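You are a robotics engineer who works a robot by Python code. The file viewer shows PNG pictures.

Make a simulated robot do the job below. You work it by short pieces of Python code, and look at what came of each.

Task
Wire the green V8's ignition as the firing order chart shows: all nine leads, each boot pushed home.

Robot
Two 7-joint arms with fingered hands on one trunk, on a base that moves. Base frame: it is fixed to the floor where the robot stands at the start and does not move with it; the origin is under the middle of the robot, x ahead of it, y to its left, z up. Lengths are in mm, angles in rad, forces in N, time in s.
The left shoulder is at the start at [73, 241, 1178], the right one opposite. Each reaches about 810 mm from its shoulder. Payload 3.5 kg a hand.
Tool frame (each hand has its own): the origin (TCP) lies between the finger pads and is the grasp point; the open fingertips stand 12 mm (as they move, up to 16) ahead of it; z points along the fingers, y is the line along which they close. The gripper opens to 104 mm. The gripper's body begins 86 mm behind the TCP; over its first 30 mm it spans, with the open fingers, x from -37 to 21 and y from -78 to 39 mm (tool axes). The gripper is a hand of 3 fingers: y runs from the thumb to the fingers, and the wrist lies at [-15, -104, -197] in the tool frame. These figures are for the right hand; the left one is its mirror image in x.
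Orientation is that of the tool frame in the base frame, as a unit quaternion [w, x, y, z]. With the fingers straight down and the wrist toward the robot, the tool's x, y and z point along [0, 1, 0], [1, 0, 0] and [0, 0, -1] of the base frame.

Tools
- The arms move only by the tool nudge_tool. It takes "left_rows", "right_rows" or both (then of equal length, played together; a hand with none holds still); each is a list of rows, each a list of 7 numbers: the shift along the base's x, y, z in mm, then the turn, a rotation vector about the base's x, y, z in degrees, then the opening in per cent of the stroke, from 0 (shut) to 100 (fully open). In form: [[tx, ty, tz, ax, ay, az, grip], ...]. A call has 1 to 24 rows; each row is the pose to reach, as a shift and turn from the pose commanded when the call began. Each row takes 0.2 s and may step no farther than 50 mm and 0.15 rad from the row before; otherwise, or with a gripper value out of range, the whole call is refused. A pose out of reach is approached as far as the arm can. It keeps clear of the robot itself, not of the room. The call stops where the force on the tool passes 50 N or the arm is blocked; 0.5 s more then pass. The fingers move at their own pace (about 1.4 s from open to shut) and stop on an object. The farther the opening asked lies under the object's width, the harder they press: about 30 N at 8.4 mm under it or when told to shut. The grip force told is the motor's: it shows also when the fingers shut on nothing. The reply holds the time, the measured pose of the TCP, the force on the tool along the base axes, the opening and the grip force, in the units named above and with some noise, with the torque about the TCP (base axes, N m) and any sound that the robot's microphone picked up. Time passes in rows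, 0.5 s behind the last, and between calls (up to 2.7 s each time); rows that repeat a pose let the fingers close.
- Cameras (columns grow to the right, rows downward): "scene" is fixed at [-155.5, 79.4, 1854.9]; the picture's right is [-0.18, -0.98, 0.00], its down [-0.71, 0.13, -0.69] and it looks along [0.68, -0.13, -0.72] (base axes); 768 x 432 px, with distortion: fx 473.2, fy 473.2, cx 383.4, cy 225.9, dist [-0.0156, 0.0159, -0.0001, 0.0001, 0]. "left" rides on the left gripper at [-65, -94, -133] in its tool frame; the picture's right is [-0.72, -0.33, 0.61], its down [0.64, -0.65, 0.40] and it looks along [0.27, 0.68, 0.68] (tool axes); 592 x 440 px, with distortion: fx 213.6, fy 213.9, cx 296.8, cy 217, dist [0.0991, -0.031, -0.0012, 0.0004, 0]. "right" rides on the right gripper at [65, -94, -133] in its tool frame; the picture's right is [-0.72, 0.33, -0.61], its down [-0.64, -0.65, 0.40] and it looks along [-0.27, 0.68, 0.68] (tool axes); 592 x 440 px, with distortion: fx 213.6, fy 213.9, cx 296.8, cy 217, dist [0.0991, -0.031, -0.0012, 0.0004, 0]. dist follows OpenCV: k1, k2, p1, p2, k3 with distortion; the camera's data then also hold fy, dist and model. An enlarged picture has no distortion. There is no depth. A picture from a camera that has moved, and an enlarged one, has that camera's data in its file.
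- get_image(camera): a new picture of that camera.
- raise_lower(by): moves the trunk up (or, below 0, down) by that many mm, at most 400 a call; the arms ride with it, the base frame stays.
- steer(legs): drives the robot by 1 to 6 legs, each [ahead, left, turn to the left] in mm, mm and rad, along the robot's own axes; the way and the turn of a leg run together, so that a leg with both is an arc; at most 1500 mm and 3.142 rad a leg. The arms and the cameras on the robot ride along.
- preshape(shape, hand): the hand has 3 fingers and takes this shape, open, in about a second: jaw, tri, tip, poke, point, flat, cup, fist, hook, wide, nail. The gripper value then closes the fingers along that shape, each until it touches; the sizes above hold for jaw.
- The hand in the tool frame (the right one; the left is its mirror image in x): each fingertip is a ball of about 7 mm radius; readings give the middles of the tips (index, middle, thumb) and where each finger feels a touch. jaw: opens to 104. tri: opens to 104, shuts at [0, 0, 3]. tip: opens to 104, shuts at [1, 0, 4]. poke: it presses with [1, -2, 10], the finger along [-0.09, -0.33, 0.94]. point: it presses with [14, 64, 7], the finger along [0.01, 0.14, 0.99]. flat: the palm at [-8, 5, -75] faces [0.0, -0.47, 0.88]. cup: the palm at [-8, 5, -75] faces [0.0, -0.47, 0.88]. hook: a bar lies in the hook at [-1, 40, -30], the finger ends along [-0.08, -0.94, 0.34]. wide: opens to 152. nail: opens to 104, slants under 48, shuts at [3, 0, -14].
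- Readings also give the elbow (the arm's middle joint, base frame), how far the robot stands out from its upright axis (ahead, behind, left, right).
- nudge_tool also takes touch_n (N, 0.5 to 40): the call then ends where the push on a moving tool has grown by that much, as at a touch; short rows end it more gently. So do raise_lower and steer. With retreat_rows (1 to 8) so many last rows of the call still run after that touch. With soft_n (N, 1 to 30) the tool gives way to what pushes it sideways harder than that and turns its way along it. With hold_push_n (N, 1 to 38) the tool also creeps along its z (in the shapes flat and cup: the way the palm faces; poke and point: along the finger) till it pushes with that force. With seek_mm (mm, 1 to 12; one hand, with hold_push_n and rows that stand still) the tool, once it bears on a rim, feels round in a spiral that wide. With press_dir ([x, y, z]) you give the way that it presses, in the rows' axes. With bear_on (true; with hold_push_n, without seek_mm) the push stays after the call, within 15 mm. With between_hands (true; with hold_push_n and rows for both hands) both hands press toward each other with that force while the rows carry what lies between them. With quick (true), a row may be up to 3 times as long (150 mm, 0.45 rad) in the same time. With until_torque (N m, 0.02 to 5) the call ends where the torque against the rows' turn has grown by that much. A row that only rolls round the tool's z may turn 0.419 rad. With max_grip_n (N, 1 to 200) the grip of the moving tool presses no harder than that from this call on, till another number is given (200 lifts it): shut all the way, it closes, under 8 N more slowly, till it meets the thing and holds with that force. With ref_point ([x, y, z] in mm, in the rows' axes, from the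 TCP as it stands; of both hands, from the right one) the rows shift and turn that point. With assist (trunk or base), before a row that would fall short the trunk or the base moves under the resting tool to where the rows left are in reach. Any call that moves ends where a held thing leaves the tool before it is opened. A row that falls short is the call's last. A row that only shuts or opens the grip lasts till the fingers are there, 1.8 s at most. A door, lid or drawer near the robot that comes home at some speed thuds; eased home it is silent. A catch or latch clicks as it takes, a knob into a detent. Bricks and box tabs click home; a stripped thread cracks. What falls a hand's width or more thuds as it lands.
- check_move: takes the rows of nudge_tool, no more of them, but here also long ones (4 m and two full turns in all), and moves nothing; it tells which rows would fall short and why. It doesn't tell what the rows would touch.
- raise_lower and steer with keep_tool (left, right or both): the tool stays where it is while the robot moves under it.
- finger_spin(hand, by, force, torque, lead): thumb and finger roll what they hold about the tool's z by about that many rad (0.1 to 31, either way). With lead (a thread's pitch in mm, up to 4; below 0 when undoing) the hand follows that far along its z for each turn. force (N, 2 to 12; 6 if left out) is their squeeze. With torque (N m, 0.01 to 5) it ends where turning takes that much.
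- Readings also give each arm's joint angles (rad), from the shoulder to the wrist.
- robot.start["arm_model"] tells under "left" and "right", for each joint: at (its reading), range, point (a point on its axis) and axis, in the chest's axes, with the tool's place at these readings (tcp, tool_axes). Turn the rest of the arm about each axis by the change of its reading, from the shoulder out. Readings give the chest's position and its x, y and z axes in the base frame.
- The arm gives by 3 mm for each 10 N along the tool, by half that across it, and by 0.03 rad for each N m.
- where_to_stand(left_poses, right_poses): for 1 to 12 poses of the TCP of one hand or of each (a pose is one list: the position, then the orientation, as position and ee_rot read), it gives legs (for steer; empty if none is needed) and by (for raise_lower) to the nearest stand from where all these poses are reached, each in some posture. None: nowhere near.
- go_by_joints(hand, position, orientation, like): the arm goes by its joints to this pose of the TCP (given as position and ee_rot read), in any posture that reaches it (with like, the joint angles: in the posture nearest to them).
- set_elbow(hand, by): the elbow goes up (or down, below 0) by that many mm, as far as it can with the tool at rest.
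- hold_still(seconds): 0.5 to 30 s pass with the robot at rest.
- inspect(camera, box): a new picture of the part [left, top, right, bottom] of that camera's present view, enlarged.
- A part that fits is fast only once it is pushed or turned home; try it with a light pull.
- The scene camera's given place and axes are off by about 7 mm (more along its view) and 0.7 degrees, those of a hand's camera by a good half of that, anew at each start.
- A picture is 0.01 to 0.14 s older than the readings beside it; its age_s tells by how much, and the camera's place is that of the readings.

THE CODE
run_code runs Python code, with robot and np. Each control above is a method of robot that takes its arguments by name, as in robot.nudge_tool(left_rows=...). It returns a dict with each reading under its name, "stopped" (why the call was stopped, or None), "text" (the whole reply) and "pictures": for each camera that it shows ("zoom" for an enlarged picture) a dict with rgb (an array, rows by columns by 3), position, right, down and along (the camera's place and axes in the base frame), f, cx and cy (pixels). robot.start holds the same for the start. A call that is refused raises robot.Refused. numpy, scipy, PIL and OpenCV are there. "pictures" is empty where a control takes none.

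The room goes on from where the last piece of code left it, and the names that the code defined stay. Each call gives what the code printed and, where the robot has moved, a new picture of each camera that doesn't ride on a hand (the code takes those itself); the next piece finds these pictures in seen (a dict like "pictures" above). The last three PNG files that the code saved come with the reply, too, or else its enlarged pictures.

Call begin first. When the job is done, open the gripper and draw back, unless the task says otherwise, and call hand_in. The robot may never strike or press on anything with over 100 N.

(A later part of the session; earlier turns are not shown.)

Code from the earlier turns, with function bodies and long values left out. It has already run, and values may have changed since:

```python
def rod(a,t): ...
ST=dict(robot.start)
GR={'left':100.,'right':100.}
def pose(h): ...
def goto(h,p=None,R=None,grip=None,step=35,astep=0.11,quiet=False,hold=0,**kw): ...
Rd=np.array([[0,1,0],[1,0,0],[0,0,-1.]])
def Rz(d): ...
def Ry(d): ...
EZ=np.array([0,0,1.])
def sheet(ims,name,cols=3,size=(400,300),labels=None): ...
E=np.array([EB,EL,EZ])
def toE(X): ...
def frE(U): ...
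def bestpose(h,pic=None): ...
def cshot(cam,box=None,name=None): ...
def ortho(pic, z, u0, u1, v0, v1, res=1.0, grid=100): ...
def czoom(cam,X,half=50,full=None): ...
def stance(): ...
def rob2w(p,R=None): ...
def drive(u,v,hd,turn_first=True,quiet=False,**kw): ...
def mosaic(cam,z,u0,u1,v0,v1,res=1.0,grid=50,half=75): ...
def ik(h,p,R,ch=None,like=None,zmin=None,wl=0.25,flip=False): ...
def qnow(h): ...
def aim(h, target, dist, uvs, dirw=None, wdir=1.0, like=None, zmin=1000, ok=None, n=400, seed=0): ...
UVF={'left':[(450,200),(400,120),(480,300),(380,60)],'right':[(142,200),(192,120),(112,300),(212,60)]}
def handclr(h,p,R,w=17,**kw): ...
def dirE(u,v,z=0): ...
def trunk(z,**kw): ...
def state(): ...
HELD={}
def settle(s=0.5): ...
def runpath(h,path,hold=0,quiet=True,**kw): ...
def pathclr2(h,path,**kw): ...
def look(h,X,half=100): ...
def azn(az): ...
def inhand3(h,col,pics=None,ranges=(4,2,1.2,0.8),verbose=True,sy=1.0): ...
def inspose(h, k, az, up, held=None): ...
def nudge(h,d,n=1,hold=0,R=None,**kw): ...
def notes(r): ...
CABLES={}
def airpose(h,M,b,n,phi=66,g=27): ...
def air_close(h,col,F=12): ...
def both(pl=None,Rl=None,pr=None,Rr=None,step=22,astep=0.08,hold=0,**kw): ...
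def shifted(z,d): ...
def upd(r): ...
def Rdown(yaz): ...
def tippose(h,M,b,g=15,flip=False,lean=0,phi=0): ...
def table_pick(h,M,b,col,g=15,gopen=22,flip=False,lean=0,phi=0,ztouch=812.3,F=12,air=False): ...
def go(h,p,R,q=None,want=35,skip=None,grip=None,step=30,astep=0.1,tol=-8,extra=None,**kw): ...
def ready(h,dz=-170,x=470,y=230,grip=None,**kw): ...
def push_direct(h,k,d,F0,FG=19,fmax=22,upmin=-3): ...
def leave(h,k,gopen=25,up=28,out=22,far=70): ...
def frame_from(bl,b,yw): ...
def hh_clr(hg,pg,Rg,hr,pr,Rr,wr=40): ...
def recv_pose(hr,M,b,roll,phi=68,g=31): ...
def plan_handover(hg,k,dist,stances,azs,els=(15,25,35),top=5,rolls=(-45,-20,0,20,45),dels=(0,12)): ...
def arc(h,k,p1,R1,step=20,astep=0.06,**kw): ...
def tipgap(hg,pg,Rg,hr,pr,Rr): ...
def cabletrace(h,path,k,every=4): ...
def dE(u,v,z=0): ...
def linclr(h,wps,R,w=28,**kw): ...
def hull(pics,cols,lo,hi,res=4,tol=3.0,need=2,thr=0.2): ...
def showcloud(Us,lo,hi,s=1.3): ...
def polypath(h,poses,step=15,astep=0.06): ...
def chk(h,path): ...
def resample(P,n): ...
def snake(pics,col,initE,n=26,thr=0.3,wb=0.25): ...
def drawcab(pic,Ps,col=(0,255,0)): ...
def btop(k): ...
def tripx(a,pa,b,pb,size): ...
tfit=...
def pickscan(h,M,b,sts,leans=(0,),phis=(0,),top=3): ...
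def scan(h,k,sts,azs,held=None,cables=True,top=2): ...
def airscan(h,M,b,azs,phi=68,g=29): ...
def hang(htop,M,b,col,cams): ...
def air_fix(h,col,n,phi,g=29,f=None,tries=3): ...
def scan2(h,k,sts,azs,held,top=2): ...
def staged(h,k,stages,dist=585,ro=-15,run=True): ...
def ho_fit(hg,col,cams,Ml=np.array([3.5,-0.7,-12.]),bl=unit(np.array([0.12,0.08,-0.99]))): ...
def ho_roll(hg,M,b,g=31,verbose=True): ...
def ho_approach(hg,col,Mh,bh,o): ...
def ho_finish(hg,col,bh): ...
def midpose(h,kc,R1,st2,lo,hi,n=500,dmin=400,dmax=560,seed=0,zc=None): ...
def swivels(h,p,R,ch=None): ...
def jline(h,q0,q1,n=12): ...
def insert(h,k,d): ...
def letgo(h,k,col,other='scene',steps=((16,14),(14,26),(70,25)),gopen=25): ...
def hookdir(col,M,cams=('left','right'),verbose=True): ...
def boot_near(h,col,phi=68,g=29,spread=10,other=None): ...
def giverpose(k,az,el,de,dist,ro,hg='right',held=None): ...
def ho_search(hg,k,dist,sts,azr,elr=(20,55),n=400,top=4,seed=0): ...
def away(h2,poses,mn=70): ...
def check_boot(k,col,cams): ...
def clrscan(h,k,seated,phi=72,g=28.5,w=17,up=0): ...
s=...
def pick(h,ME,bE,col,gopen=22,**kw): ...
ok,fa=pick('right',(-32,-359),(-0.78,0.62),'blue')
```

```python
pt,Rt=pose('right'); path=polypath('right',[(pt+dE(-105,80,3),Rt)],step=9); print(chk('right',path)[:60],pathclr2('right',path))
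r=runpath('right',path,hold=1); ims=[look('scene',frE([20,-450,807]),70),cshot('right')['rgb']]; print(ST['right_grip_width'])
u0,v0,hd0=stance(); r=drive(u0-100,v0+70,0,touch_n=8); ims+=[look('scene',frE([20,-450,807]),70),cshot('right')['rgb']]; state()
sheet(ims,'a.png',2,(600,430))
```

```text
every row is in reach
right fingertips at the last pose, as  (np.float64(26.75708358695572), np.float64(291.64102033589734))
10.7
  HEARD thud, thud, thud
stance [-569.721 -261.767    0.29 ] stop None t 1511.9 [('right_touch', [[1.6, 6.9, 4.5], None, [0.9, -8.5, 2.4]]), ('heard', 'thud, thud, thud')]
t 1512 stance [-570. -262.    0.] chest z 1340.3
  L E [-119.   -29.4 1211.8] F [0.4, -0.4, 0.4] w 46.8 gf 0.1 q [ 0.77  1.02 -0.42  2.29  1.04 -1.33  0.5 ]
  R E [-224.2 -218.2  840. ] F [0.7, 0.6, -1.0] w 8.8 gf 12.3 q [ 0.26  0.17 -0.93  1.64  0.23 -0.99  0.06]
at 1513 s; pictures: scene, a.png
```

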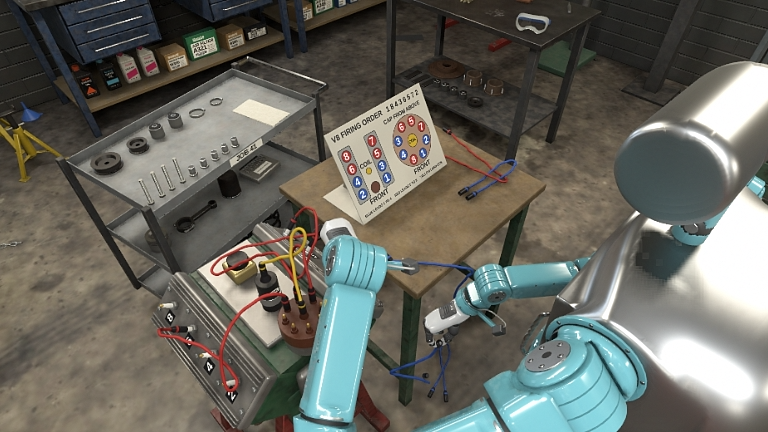

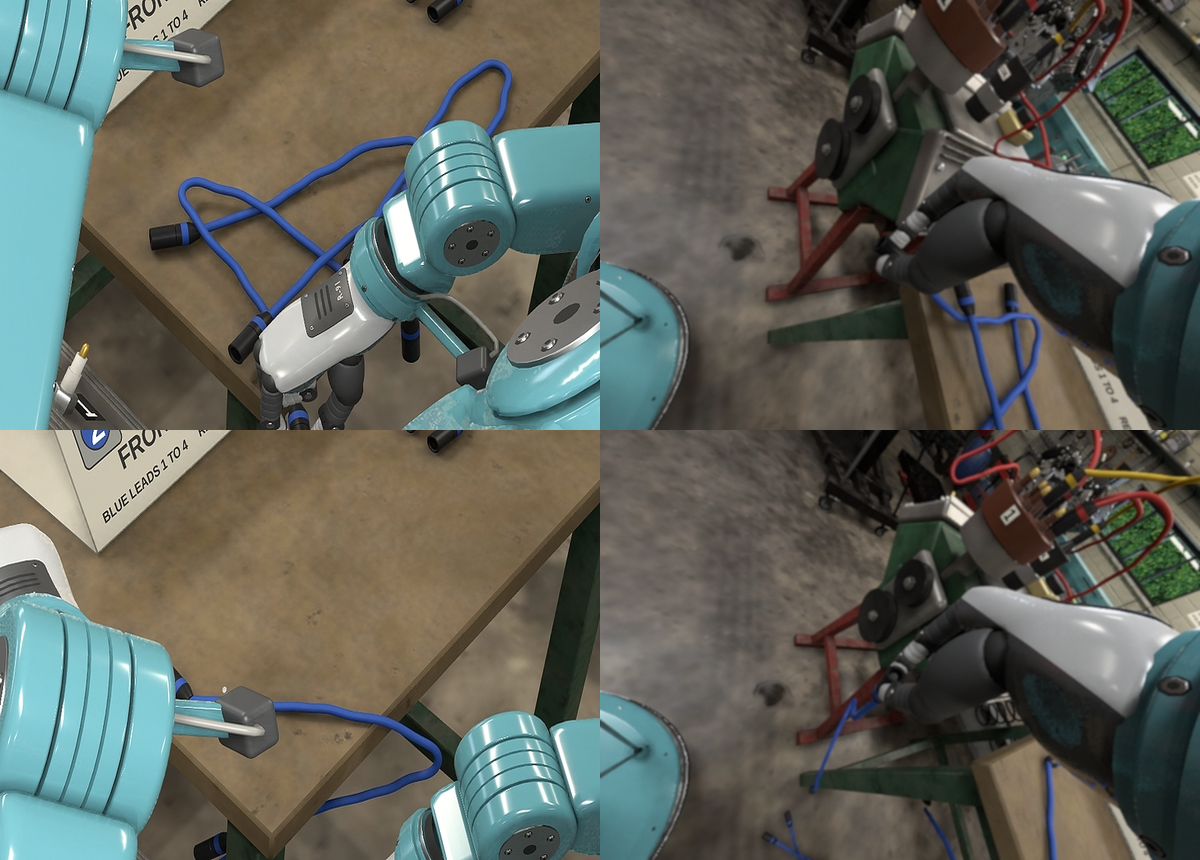

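```python
ims=[look('scene',frE([-50,-400,700]),110),cshot('left')['rgb'],look('left',frE([-20,-400,807]),110),look('right',frE([-100,-350,500]),150)]
sheet(ims,'a.png',2,(700,520))
```

```text
at 1517 s; pictures: a.png
```

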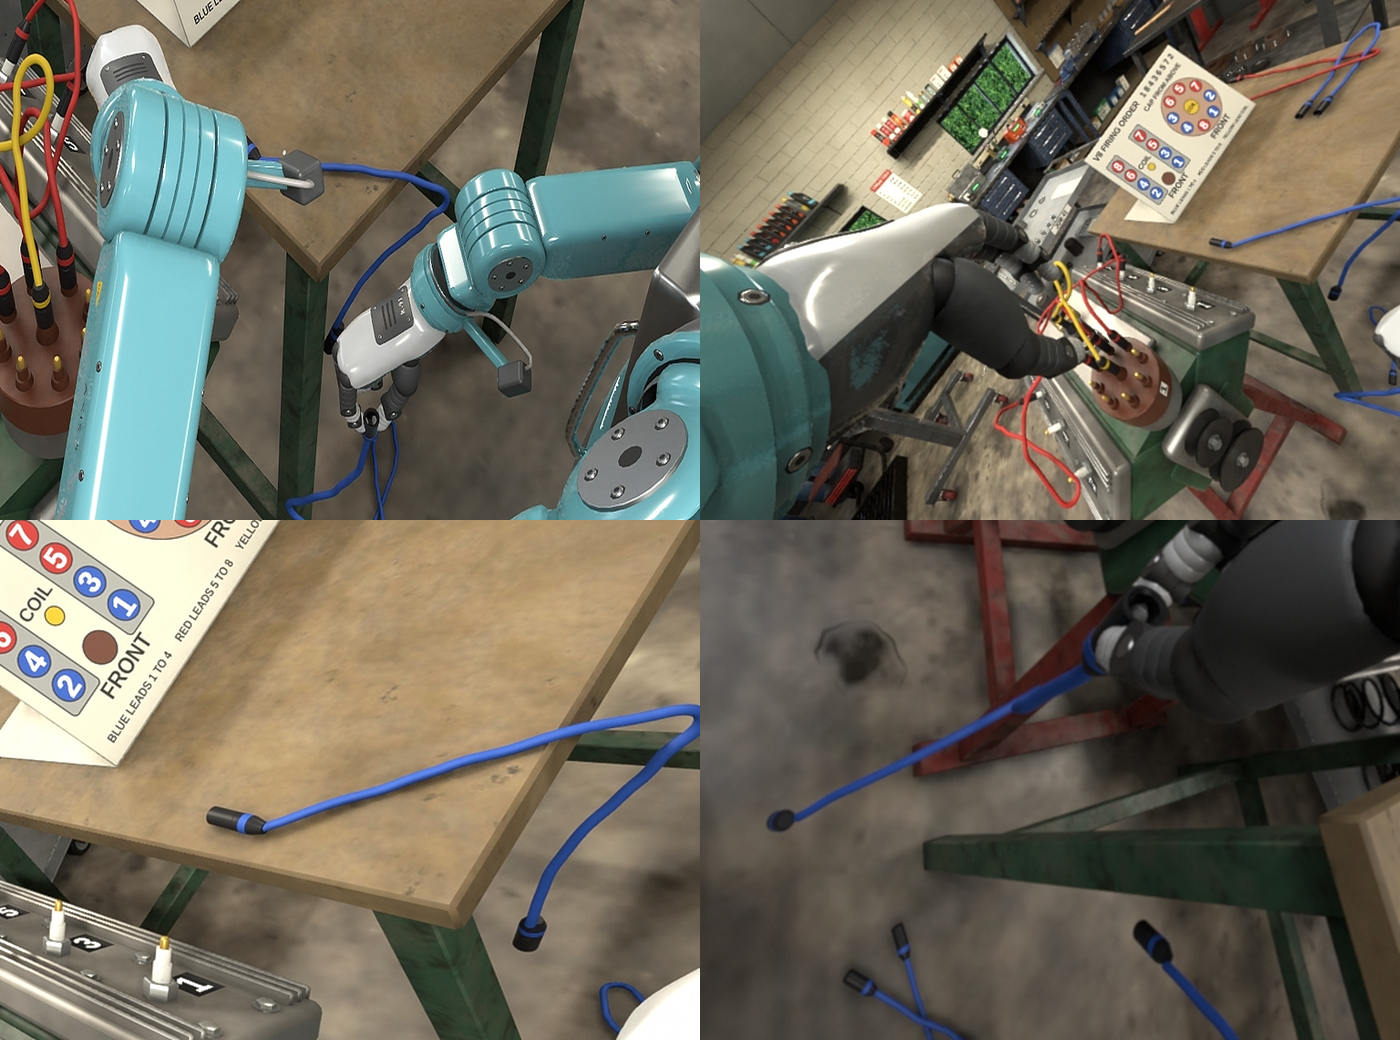

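```python
pt,Rt=pose('right'); r=goto('right',pt+[0,0,260],Rt,step=22,quiet=True); print(ST['right_grip_width'])
r=trunk(1440)
p,R=rob2w([430,-150,1620],Rz(45)@Ry(-15)@Rd); path=polypath('right',[(pose('right')[0]+dE(60,-20,200),Rt),(p,R)],step=22); t=chk('right',path); print(t[:80],pathclr2('right',path))
r=runpath('right',path); print(ST['right_grip_width'],ST['right_touch'])
r=upd(robot.preshape(shape='tip',hand='left')); GR['left']=100; r=goto('left',grip=22,quiet=True)
r=drive(-390,-520,0); state()
mosaic('left',807,-150,200,-600,-280,res=0.5).save('a.png')
```

```text
9.8
  * right_touch [[0.9, 6.9, 2.6], None, [1.6, -8.5, 2.8]]
every row is in reach
right fingertips at the last pose, as now bent (base frame (np.float64(308.59462560513634), np.float64(143.13240690938463))
9.7 [[0.7, 7.2, 3.6], None, [0.0, -7.7, 1.5]]
stance [-389.549 -514.991    0.061] stop None t 1536.0 [('right_touch', [[0.4, 7.2, 2.8], None, [0.0, -7.3, 1.8]])]
t 1536 stance [-390. -515.    0.] chest z 1439.8
  L E [  61.1 -283.9 1312.6] F [0.0, -0.2, 0.0] w 24.0 gf 0.0 q [ 0.77  1.   -0.44  2.25  1.03 -1.33  0.48]
  R E [  43.  -661.9 1619.2] F [0.5, 0.3, -0.5] w 9.6 gf 11.6 q [ 1.87  0.56 -0.65  1.5   1.55 -1.77  0.25]
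at 1537 s; pictures: scene, a.png
```

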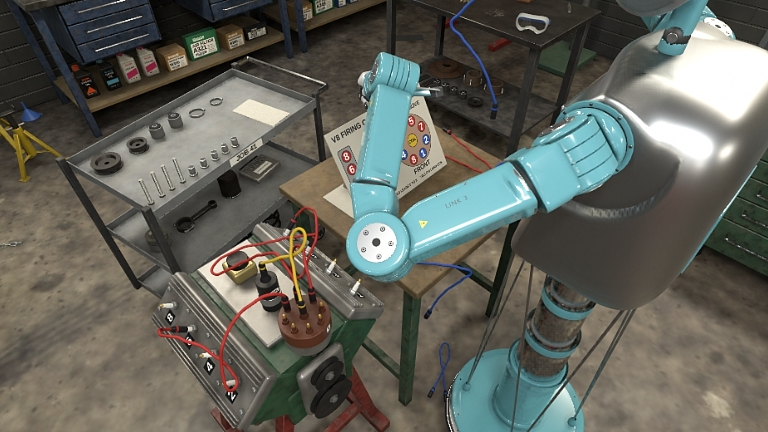

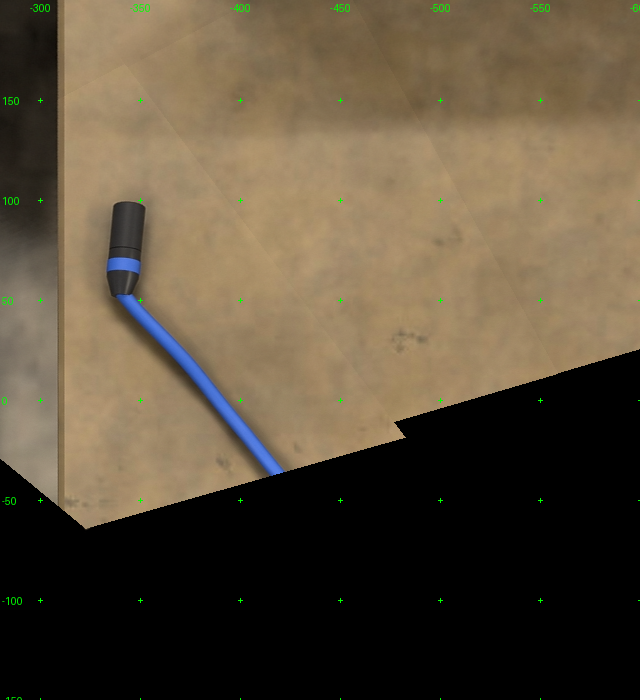

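```python
zs=czoom('scene',frE([-150,-480,10]),50); sheet([ortho(zs,7,-400,100,-800,-300,res=1,grid=50)],'b.png',1,(500,500))
r=trunk(1360); p,R=tippose('left',frE([98,-345,808]),dirE(1,-0.07,0),15,False); p2,R2=tippose('left',frE([98,-345,808]),dirE(1,-0.07,0),15,True)
for p_,R_ in ((p,R),(p2,R2)): print((E@R_[:,1]).round(1),handclr('left',p_,R_,24,table=False),(lambda s:s and s['score'])(ik('left',p_,R_,zmin=950)))
ok,fa=pick('left',(98,-345),(1,-0.07),'blue'); print(ok)
sheet(fa['ims']+[look('left',pose('left')[0],60),cshot('left')['rgb']],'a.png',3,(450,380))
```

```text
* right_touch [[0.9, 7.0, 3.1], None, [-0.2, -8.3, 2.1]]
[0.1 1.  0. ] (np.float64(82.80335077121309), np.float64(103.57938012770272)) 0.2100590061054677
[-0.1 -1.   0. ] (np.float64(91.27972070863791), np.float64(81.11322809622185)) -0.013901762549812367
boot E [  97.4 -345.2  807.8] [ 0.995 -0.095 -0.01 ] edges 63 63
  score 0.25 False [0.09 1.   0.  ]
boot E [  96.5 -344.9  807.9] [ 0.996 -0.087 -0.001] edges 58 59
  down at z 812.0 lat [1.4 0.6] touch [[-2.9, 20.0, 11.3], None, None]
  w 9.7 11.7 [[-1.7, 9.3, 5.9], None, [0.2, -7.9, 3.1]]
  lifted w 9.7 12.0 [[-1.5, 6.5, 4.4], None, [-0.6, -8.1, 2.6]] []
True
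at 1556 s; pictures: scene, b.png, a.png
```

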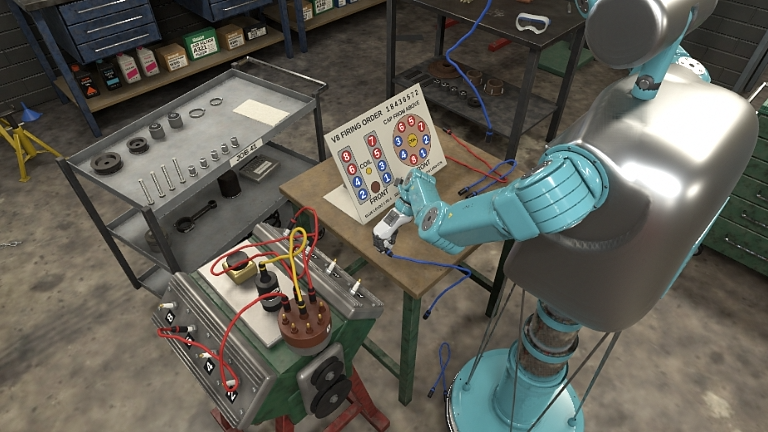

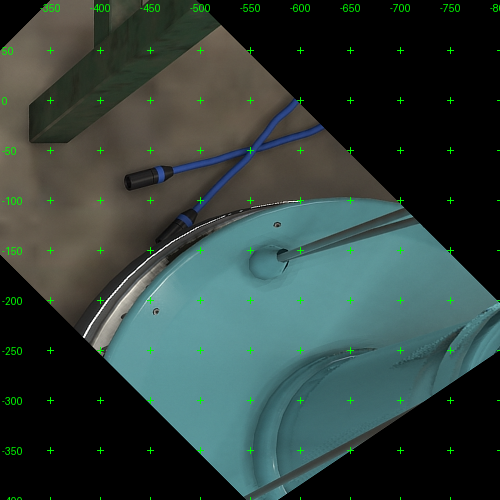

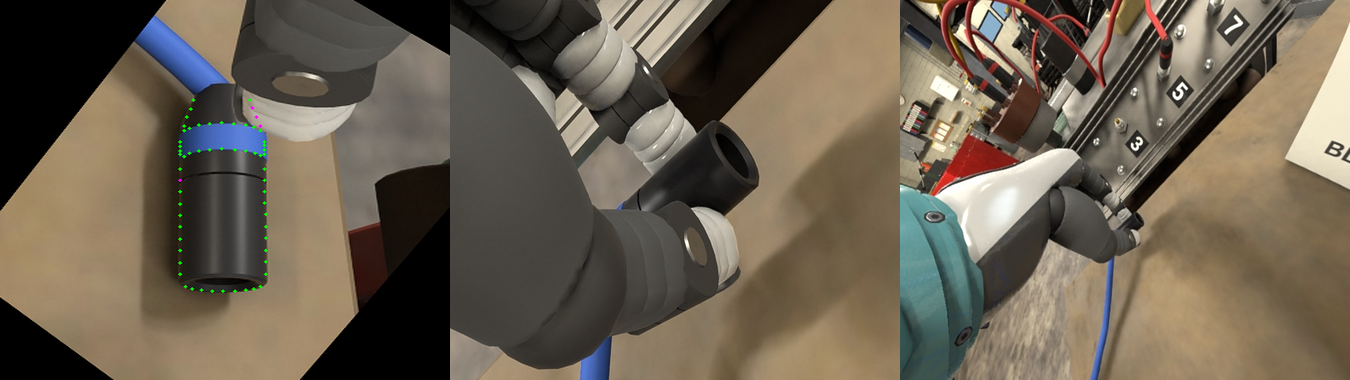

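```python
p,R=rob2w([430,-330,1540],Rz(25)@Ry(-15)@Rd); r=goto('right',p,R,step=18,quiet=True)
pt,Rt=pose('left'); R1=Rdown(20); path=polypath('left',[(frE([70,-400,1000]),rod(EZ,np.radians(-30))@Rt),(frE([110,-450,1270]),R1)],step=18); t=chk('left',path); print(t[:100],pathclr2('left',path))
r=runpath('left',path,hold=1); settle(2); state(); print(ST['left_touch'])
sheet([look('scene',frE([50,-450,1000]),110),cshot('left')['rgb'],cshot('right')['rgb']],'a.png',3,(520,400))
```

```text
every row is in reach
left fingertips at the last pose, as now bent (base frame): [[836.0, -168.0, 1 (np.float64(40.9654300236828), np.float64(288.35545594956017))
t 1567 stance [-387. -516.    0.] chest z 1354.6
  L E [ 109.8 -449.6 1269.5] F [0.3, 0.9, -0.9] w 8.2 gf 12.0 q [ 1.84  0.33 -1.49  1.71  1.16 -1.77  1.64]
  R E [  42.2 -844.9 1540.2] F [-0.5, 1.1, -0.6] w 9.4 gf 12.1 q [ 1.99  0.94 -0.72  1.48  1.56 -1.84  0.18]
[[-1.6, 5.4, 4.2], None, [0.1, -9.3, 2.6]]
at 1568 s; pictures: scene, a.png
```

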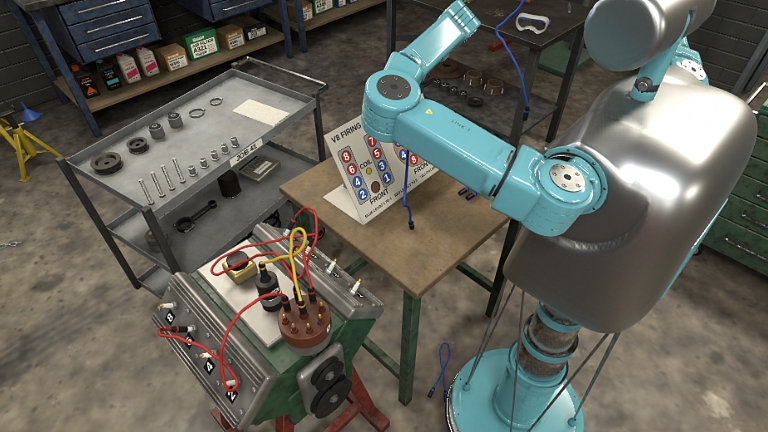

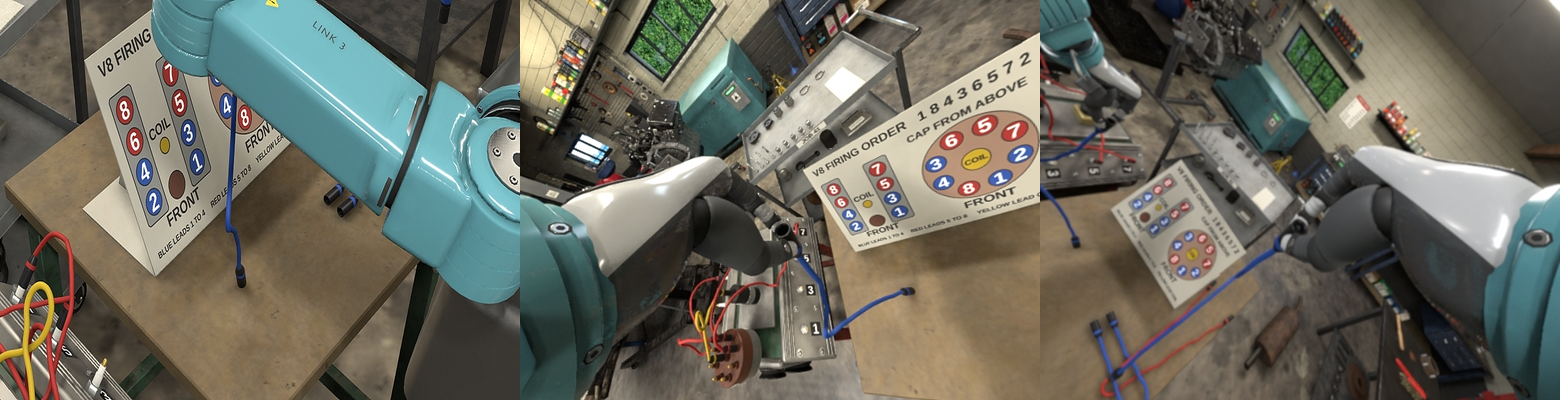

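```python
pt,Rt=pose('left'); R2=Rdown(-30)
path=polypath('left',[(frE([130,-520,1290]),Rdown(0)),(frE([160,-610,1290]),R2),(frE([160,-610,1130]),R2)],step=14); t=chk('left',path); print(t[:100],pathclr2('left',path))
r=runpath('left',path,hold=1); settle(1); state()
sheet([look('scene',frE([80,-550,900]),110),cshot('left')['rgb'],look('right',frE([80,-550,900]),120)],'a.png',3,(520,400))
```

```text
every row is in reach
left fingertips at the last pose, as now bent (base frame): [[969.0, -283.0, 1 (np.float64(186.48105107992916), np.float64(211.4933063294192))
t 1575 stance [-387. -516.    0.] chest z 1361.3
  L E [ 160.9 -608.3 1130.7] F [-0.4, -0.5, 0.0] w 7.4 gf 11.9 q [ 1.52  0.02 -1.55  1.22  1.03 -1.07  0.79]
  R E [  42.2 -844.9 1540.1] F [0.2, 0.0, -0.9] w 10.2 gf 12.2 q [ 1.97  0.95 -0.72  1.49  1.56 -1.83  0.18]
at 1576 s; pictures: scene, a.png
```

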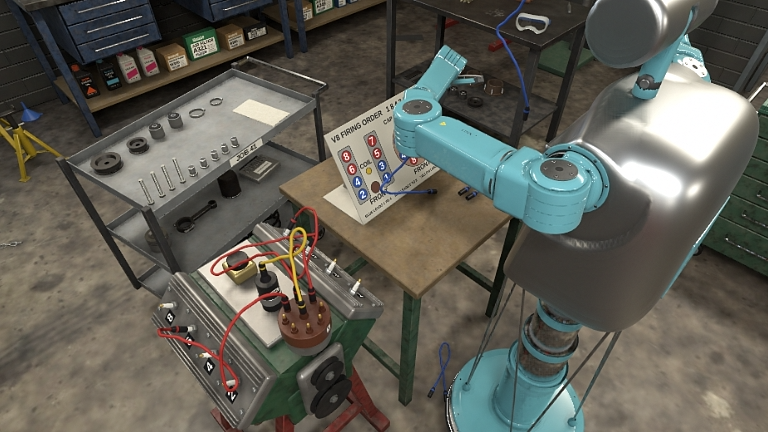

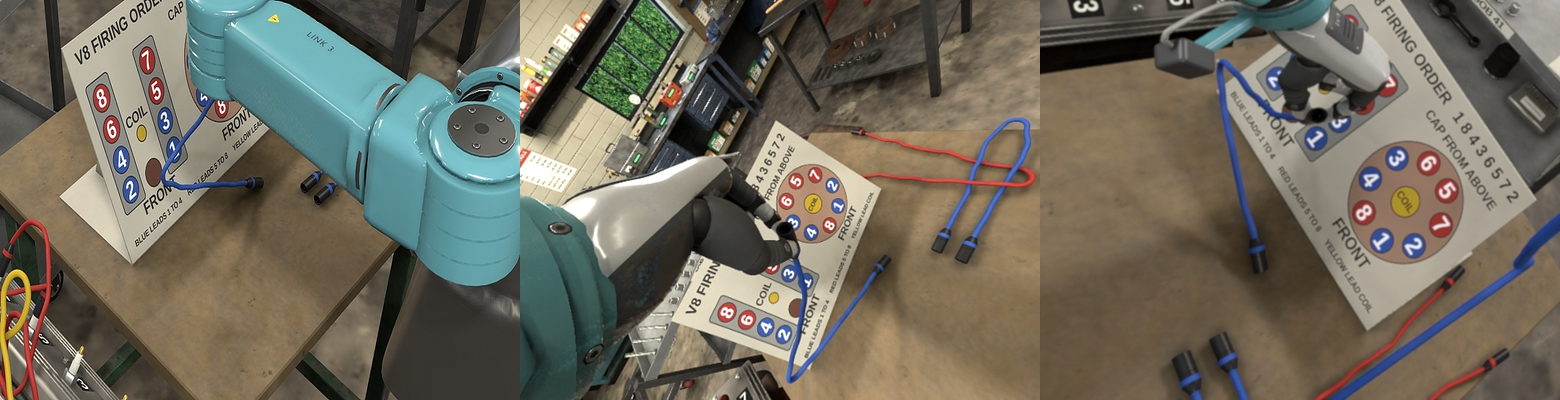

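```python
R3=Rdown(-10); path=polypath('left',[(frE([120,-610,980]),Rdown(-20)),(frE([70,-600,880]),R3),(frE([60,-615,845]),R3)],step=12); t=chk('left',path); print(t[:100],pathclr2('left',path))
r=runpath('left',path,hold=1); ims=[look('left',pose('left')[0],90)]
r=nudge('left',dE(0,-25,-22),n=5,touch_n=2); print(r['stopped'],toE(pose('left')[0])); ims+=[look('left',pose('left')[0],90)]
r=goto('left',grip=30,quiet=True); print(notes(r)); r=goto('left',pose('left')[0]+[0,0,150],R3,step=20,quiet=True); print(notes(r))
ims+=[cshot('left')['rgb'],look('right',frE([80,-550,807]),120)]
sheet(ims,'a.png',4,(400,320))
```

```text
every row is in reach
left fingertips at the last pose, as now bent (base frame): [[888.0, -342.0, 8 (np.float64(33.3), np.float64(299.2851309335943))
None [  59.907 -634.824  825.8  ]
[]
[]
at 1588 s; pictures: scene, a.png
```

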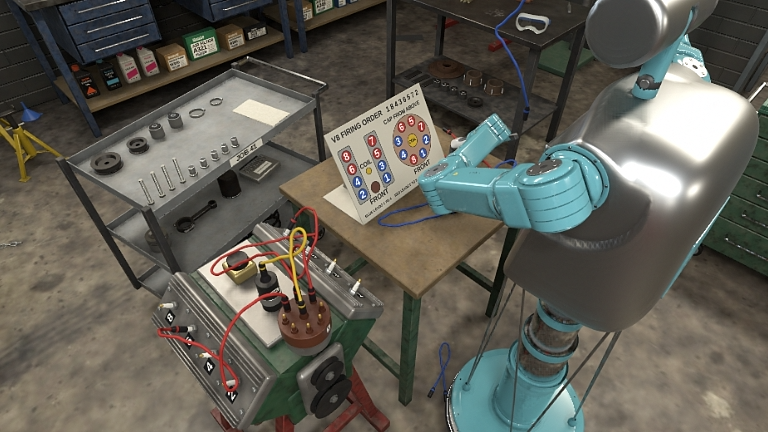

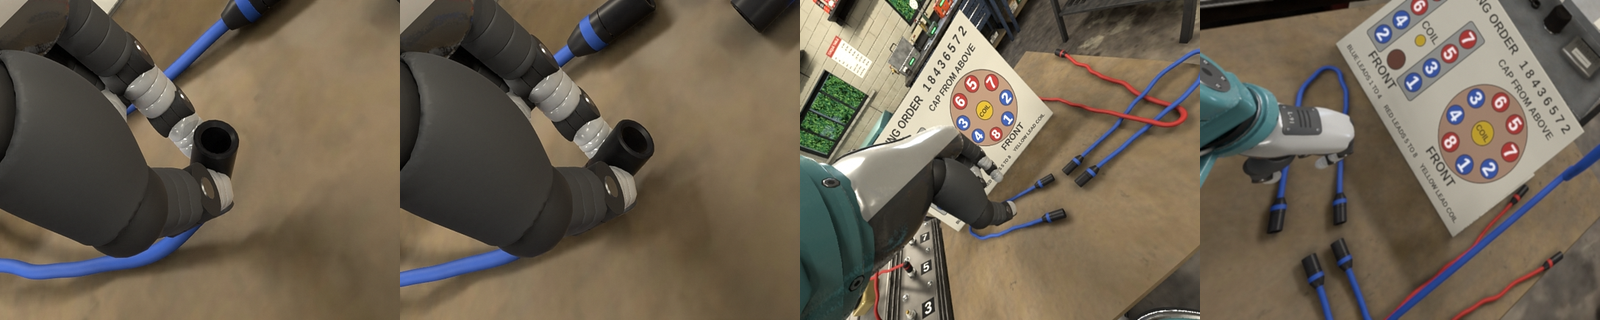

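```python
r=trunk(1465); r=ready('left',dz=-150,x=430,y=270,grip=30); r=upd(robot.preshape(shape='tri',hand='left')); GR['left']=100; r=goto('left',grip=46,quiet=True)
r=drive(-620,-500,0); p,R=rob2w([420,-40,1560],Rz(45)@Ry(-15)@Rd); r=goto('right',p,R,step=16,astep=0.06,quiet=True)
r=drive(-640,-150,0); settle(5); state()
pt,Rt=pose('right'); X=pt-[0,0,430]
za=cshot('left'); zb=czoom('scene',X,130); zc_=cshot('right')
sheet([za['rgb'],zb['rgb'],zc_['rgb']],'a.png',3,(520,390))
```

```text
* right_touch [[0.8, 8.1, 2.8], None, [0.6, -8.3, 1.9]]
stance [-615.627 -499.267    0.404] stop None t 1599.5 [('right_touch', [[0.4, 7.2, 3.0], None, [0.9, -7.5, 2.3]])]
stance [-640.479 -141.078    0.347] stop None t 1606.9 [('right_touch', [[0.3, 6.9, 3.1], None, [2.0, -7.4, 1.4]])]
t 1612 stance [-640. -141.    0.] chest z 1461.4
  L E [-214.5  129.6 1316.4] F [0.2, -0.6, 0.2] w 47.8 gf 0.1 q [ 0.47  1.13 -0.19  2.29  1.12 -1.2   0.37]
  R E [-221.4 -179.  1560.2] F [-0.3, -0.5, -0.9] w 9.3 gf 12.3 q [ 1.75  0.45 -0.83  1.79  1.41 -1.57  0.55]
at 1613 s; pictures: scene, a.png
```

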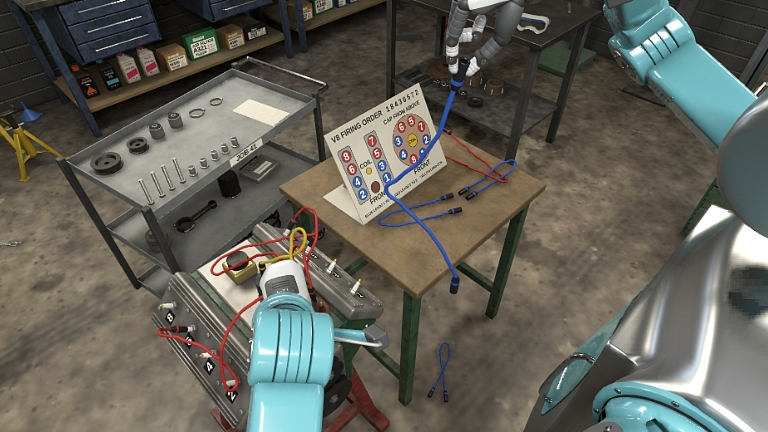

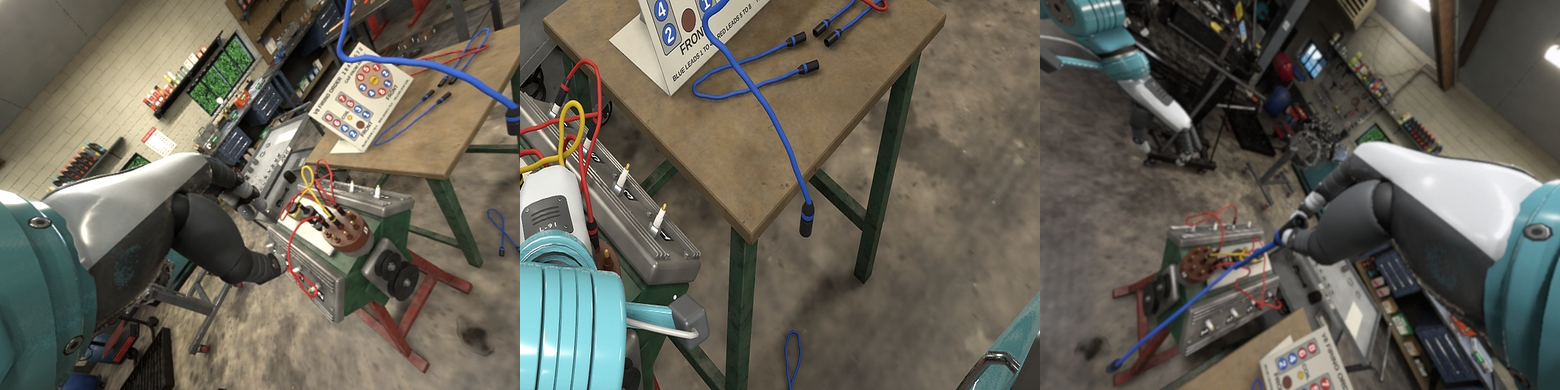

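```python
Xb=frE(tripx(zb,(287,210),zc_,(74,364),(520,390))); print(toE(Xb)); f=hookdir('blue',Xb-[0,0,31],cams=('scene','right')); M,b=f['M'],f['b']
airscan('left',M,-EZ,(-15,0,15,30),66); sheet(f['ims'],'a.png',2,(400,400))
```

```text
[-255.901 -194.276 1123.449]
boot at E [-254.  -198.4 1091.4] axis E [-0.004  0.009 -1.   ] edges 88 115
  hook [(70, 12, 36), (100, 26, 34)] t 
-15 [-0.3 -1.  -0. ] (0.43, array([ 0.8,  0.3, -1.2,  1.8,  0.9, -1.1, -0.7])) 0.44 [286. 328.]
0 [ 0. -1.  0.] (0.43, array([ 0.7,  0.3, -1.1,  1.9,  0.6, -1.1, -0.4])) 0.43 [291. 346.]
15 [ 0.3 -1.   0. ] (0.43, array([ 0.7,  0.2, -1.1,  1.9,  0.4, -1.3, -0.1])) 0.37 [297. 363.]
30 [ 0.5 -0.9  0. ] (0.42, array([ 0.7,  0.2, -1.2,  1.9,  0.2, -1.4,  0.2])) 0.25 [304. 360.]
at 1613 s; pictures: a.png
```

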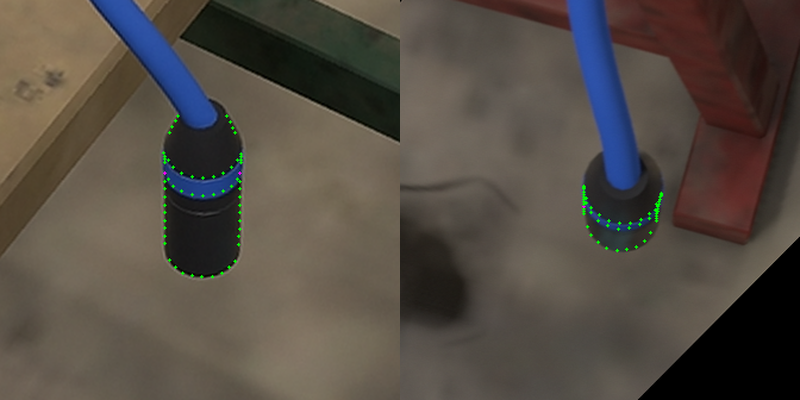

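```python
def airgrab(h,col,M,hook,naz,other,phi=66,g=29,close=True):
    ht='left' if h=='right' else 'right'; n=azn(naz); pt,Rt=pose(ht); top=pt+Rt[:,2]*30
    mid=(M+top)/2+azn(hook)*130; CABLES['hang']=np.array([M,M+[0,0,45],mid,top])
    p,R=airpose(h,M,-EZ,n,phi,g); go(h,p-n*70,R,grip=46); CABLES.pop('hang'); goto(h,p,R,step=12,quiet=True,hold=2)
    return aircentre(h,col,other,phi,g,close)
def aircentre(h,col,other,phi=66,g=29,close=True):
    s=1 if h=='left' else -1; tgt=np.array([-s*1.0,0,-0.8]); ok=False
    for i in range(4):
        f=boot_near(h,col,phi,g,other=other); e=f['err']
        if f['n']<45: print('  POOR FIT'); return f,False
        if abs(e[0]-tgt[0])<1.2 and abs(e[1])<1.6 and abs(e[2]-tgt[2])<1.6: ok=True; break
        pt,Rt=bestpose(h); nudge(h,Rt@(e-tgt),n=2,hold=3)
    if not(ok and close): return f,False
    pt,Rt=bestpose(h); HELD[h]=(Rt.T@(f['M']-pt),Rt.T@f['b']); ims=list(f['ims']); f2=air_close(h,col)
    if f2 is None: return f,False
    f2['ims']=ims+list(f2['ims']); t=ST[h+'_touch']; return f2,(t is not None and all(x is not None for x in t))
f,ok=airgrab('left','blue',M,35,22,'right'); print(ok); state(); sheet(f['ims'],'a.png',3,(400,400))
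```

```text
!! left err 56.8 mm 39.3 deg [ 0.557  0.288 -1.086  2.143  0.632 -1.349  0.463] [ 0.74  0.15 -1.41  2.03  0.19 -1.45  0.27] []
  err [ 1.  -2.6 -3. ] axis [-0.38  0.02  0.92] edges 61 61 E [-254.9 -197.  1094.1]
  err2 [ 0.8 -3.  -3.6] axis [-0.38  0.02  0.92] edges 61 61 E [-255.4 -196.8 1094.6]
  err [-1.4 -0.3 -0.9] axis [-0.38  0.02  0.92] edges 61 63 E [-256.2 -196.5 1094.8]
  err2 [-1.5 -0.4 -1. ] axis [-0.38  0.02  0.92] edges 62 63 E [-256.3 -196.5 1094.8]
  5N 7.8 [[-3.6, 5.8, 5.0], [6.1, 8.1, 3.5], [0.9, -7.4, 4.2]] []
  12N 7.3 10.7 [[-4.9, 5.5, 4.1], [6.6, 7.3, 3.3], [1.2, -7.0, 2.9]] []
  left mouth [-5.2 -0.3 32.6] axis [-0.23  -0.001  0.973] held at s=29.9 c [ 1.7 -0.3  3.5] edges 30 34 moved 8.2 mm 9.2 deg
True
t 1626 stance [-640. -141.    0.] chest z 1461.4
  L E [-257.1 -196.4 1126.6] F [-0.1, 0.0, -0.1] w 7.3 gf 10.7 q [ 0.78  0.24 -1.29  1.94  0.32 -1.3   0.14]
  R E [-221.3 -179.  1560.2] F [0.5, 0.3, -0.3] w 9.0 gf 11.8 q [ 1.75  0.45 -0.83  1.79  1.41 -1.57  0.55]
at 1626 s; pictures: scene, a.png
```

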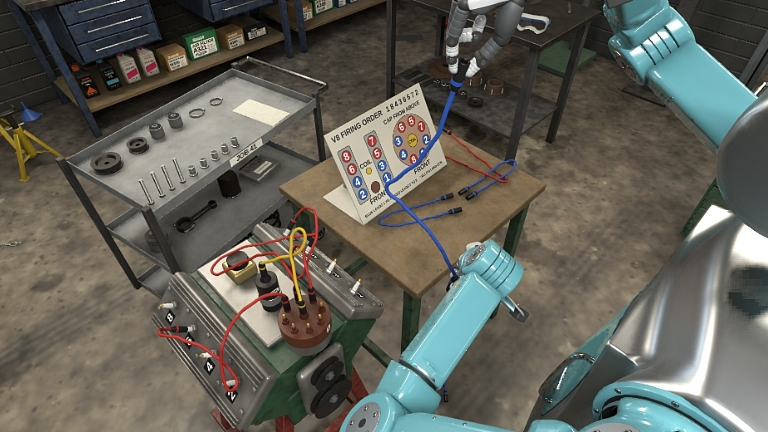

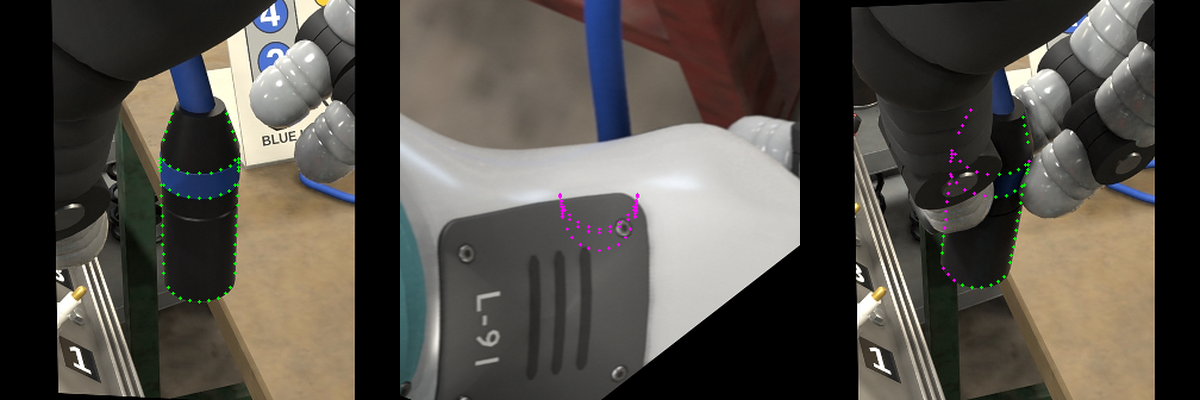

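```python
def aircentre(h,col,other,phi=66,g=29,close=True):
    s=1 if h=='left' else -1; ok=False
    for i in range(4):
        f=boot_near(h,col,phi,g); n1=f['n']; e=f['err']; tgt=np.array([-s*3.2,-1.5,-2.8])
        if other:
            f2=boot_near(h,col,phi,g,other=other) if i==0 or two else None; two=f2 is not None and f2['n']>n1+15
            if two: f=f2; e=f['err']; tgt=np.array([-s*1.5,0,-0.8])
        if f['n']<40: print('  POOR FIT'); return f,False
        if abs(e[0]-tgt[0])<1.2 and abs(e[1]-tgt[1])<1.6 and abs(e[2]-tgt[2])<1.6: ok=True; break
        pt,Rt=bestpose(h); nudge(h,Rt@(e-tgt),n=2,hold=3)
    if not(ok and close): return f,False
    pt,Rt=bestpose(h); HELD[h]=(Rt.T@(f['M']-pt),Rt.T@f['b']); ims=list(f['ims']); f2=air_close(h,col)
    if f2 is None: return f,False
    f2['ims']=ims+list(f2['ims']); t=ST[h+'_touch']; return f2,(t is not None and all(x is not None for x in t))
r=goto('left',grip=46,quiet=True); settle(2)
f,ok=aircentre('left','blue',None); print(ok); state(); sheet(f['ims'],'a.png',3,(400,400))
```

```text
err [-0.8 -5.5 -0.5] axis [-0.38  0.02  0.92] edges 60 62 E [-257.5 -191.6 1094.6]
  err [-2.9 -0.9 -3.5] axis [-0.38  0.02  0.92] edges 60 62 E [-257.1 -191.8 1094.8]
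  5N 10.7 [[-5.6, 8.3, 5.5], [5.2, 6.3, 1.9], [-1.0, -6.6, 3.0]] []
  12N 10.0 11.5 [[-5.6, 9.6, 4.1], [5.3, 6.8, 2.1], [-0.9, -7.3, 2.8]] []
  left mouth [-8.6 -1.1 30. ] axis [-0.206 -0.06   0.977] held at s=28.2 c [-2.8  0.5  2.5] edges 41 43 moved 6.5 mm 11.5 deg
True
t 1636 stance [-640. -141.    0.] chest z 1461.4
  L E [-255.2 -192.  1125. ] F [0.5, 0.2, -0.3] w 10.0 gf 11.5 q [ 0.78  0.26 -1.28  1.95  0.32 -1.3   0.14]
  R E [-221.3 -179.  1560.2] F [0.2, -0.7, -0.3] w 6.5 gf 11.7 q [ 1.75  0.45 -0.83  1.79  1.41 -1.57  0.55]
at 1636 s; pictures: scene, a.png
```

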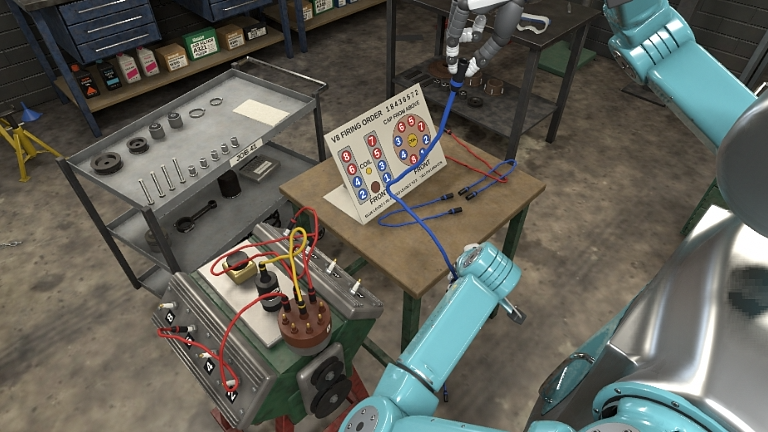

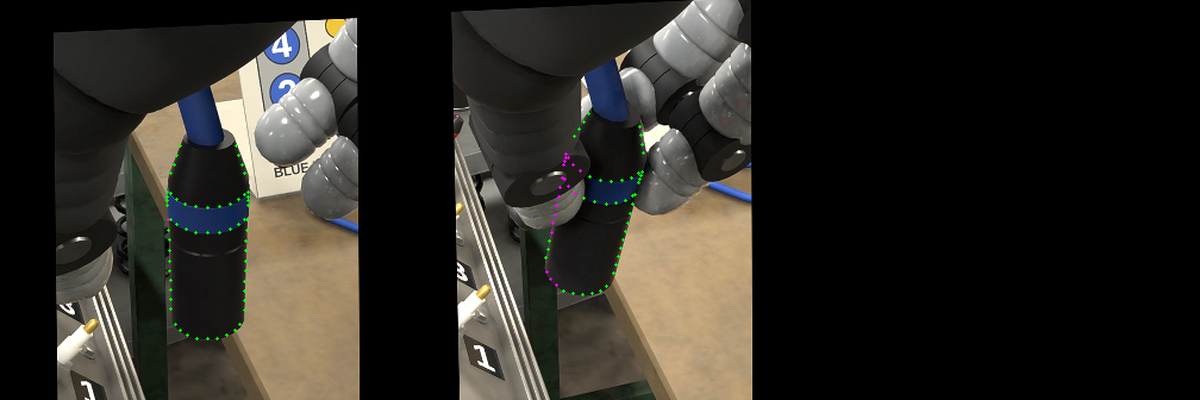

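```python
print(ST['right_touch'],ST['right_fingertips'])
f2=ho_fit('right','blue',('right','scene')); sheet(f2['ims']+[look('right',pose('right')[0],50)],'a.png',3,(450,420))
```

```text
[[0.9, 8.3, 3.9], None, [-0.1, -6.9, 1.6]] [[1.7, 9.4, 3.7], [-9.7, -2.1, -58.8], [0.1, -8.9, 1.5]]
  held [ 3.9 -0.2 -9.7] [ 0.13  0.09 -0.99] E [-226.  -176.7 1569.2] [-0.21 -0.02  0.98] edges 70 92
at 1636 s; pictures: a.png
```

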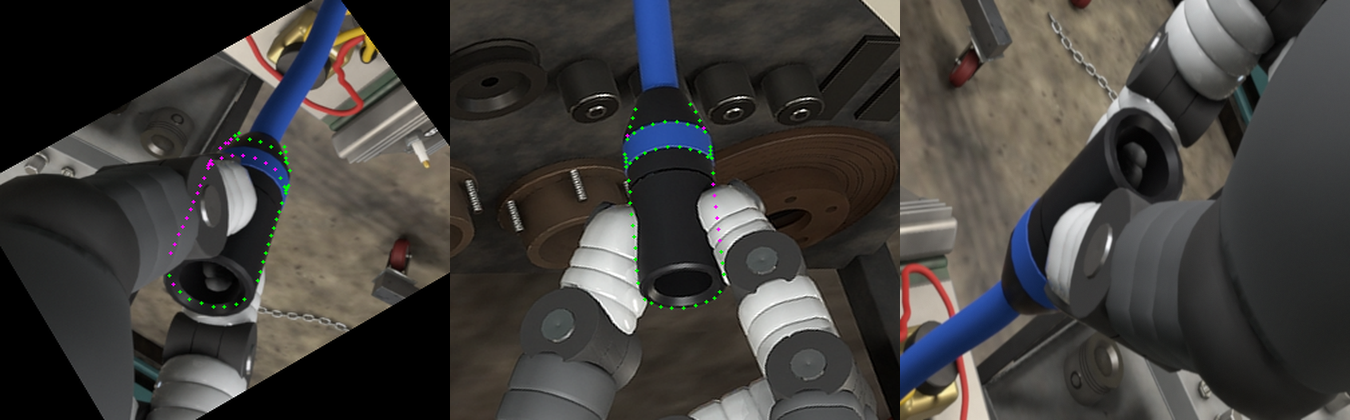

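```python
r=nudge('right',[0,0,0],hold=3,max_grip_n=8); print(r['right_grip_width'],r['right_grip_force'],ST['right_touch'])
k='c3'; az=182; stC=(-20,530,-100); u0,v0,hd0=stance()
Q_=rod(EZ,np.radians(hd0-stC[2])); pl,_=rob2w([460,70,1190],Rd); Rl=Q_@inspose('left',k,az,0)[1]
pr,Rr=rob2w([520,-10,1620],Rz(50)@Ry(-20)@Rd); print(ik('left',pl,Rl)['score'],ik('right',pr,Rr)['score'],np.linalg.norm(pl-pr))
r=both(pl,Rl,pr,Rr,step=12,astep=0.06); print(ST['right_grip_width'],ST['left_grip_width'])
r=drive(-600,560,-50,turn_first=False); r=drive(*stC,turn_first=False); state()
f=inhand3('left','blue',ranges=(5,3,2,1.2,0.8)); sheet(f['ims']+[cshot('left')['rgb'],cshot('right')['rgb']],'a.png',3,(500,380))
```

```text
7.6 8.1 [[1.0, 8.3, 4.5], None, [0.9, -6.9, 1.7]]
0.4479736337008003 0.4334679411676588 441.47480109288233
8.9 9.4
stance [-608.203  574.005  -48.354] stop None t 1646.0 [('left_touch', [[-6.6, 7.8, 3.8], [5.4, 5.9, 2.0], [-1.4, -7.2, 2.4]]), ('right_touch', [[1.3, 7.4, 4.2], None, [1.2, -7.0, 1.2]])]
stance [ -13.1    523.36  -100.436] stop None t 1651.9 [('left_touch', [[-5.5, 8.6, 4.1], [5.9, 5.7, 1.7], [-0.8, -6.8, 2.6]]), ('right_touch', [[1.1, 7.1, 2.4], None, [0.0, -8.5, 2.5]])]
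t 1652 stance [ -13.  523. -100.] chest z 1460.8
  L E [ -24.3   57.1 1190.1] F [-0.7, 0.9, 0.1] w 9.3 gf 11.8 q [ 0.96  0.62 -1.02  1.82  1.2  -1.09 -0.44]
  R E [-111.4   12.4 1622.2] F [-0.3, 0.5, -0.7] w 8.2 gf 7.9 q [ 1.86  0.22 -0.82  1.15  1.39 -1.43  0.09]
  left mouth [-8.5 -1.5 29.8] axis [-0.213 -0.063  0.975] held at s=28.2 c [-2.5  0.2  2.3] edges 43 44 moved 0.5 mm 0.4 deg
at 1652 s; pictures: scene, a.png
```

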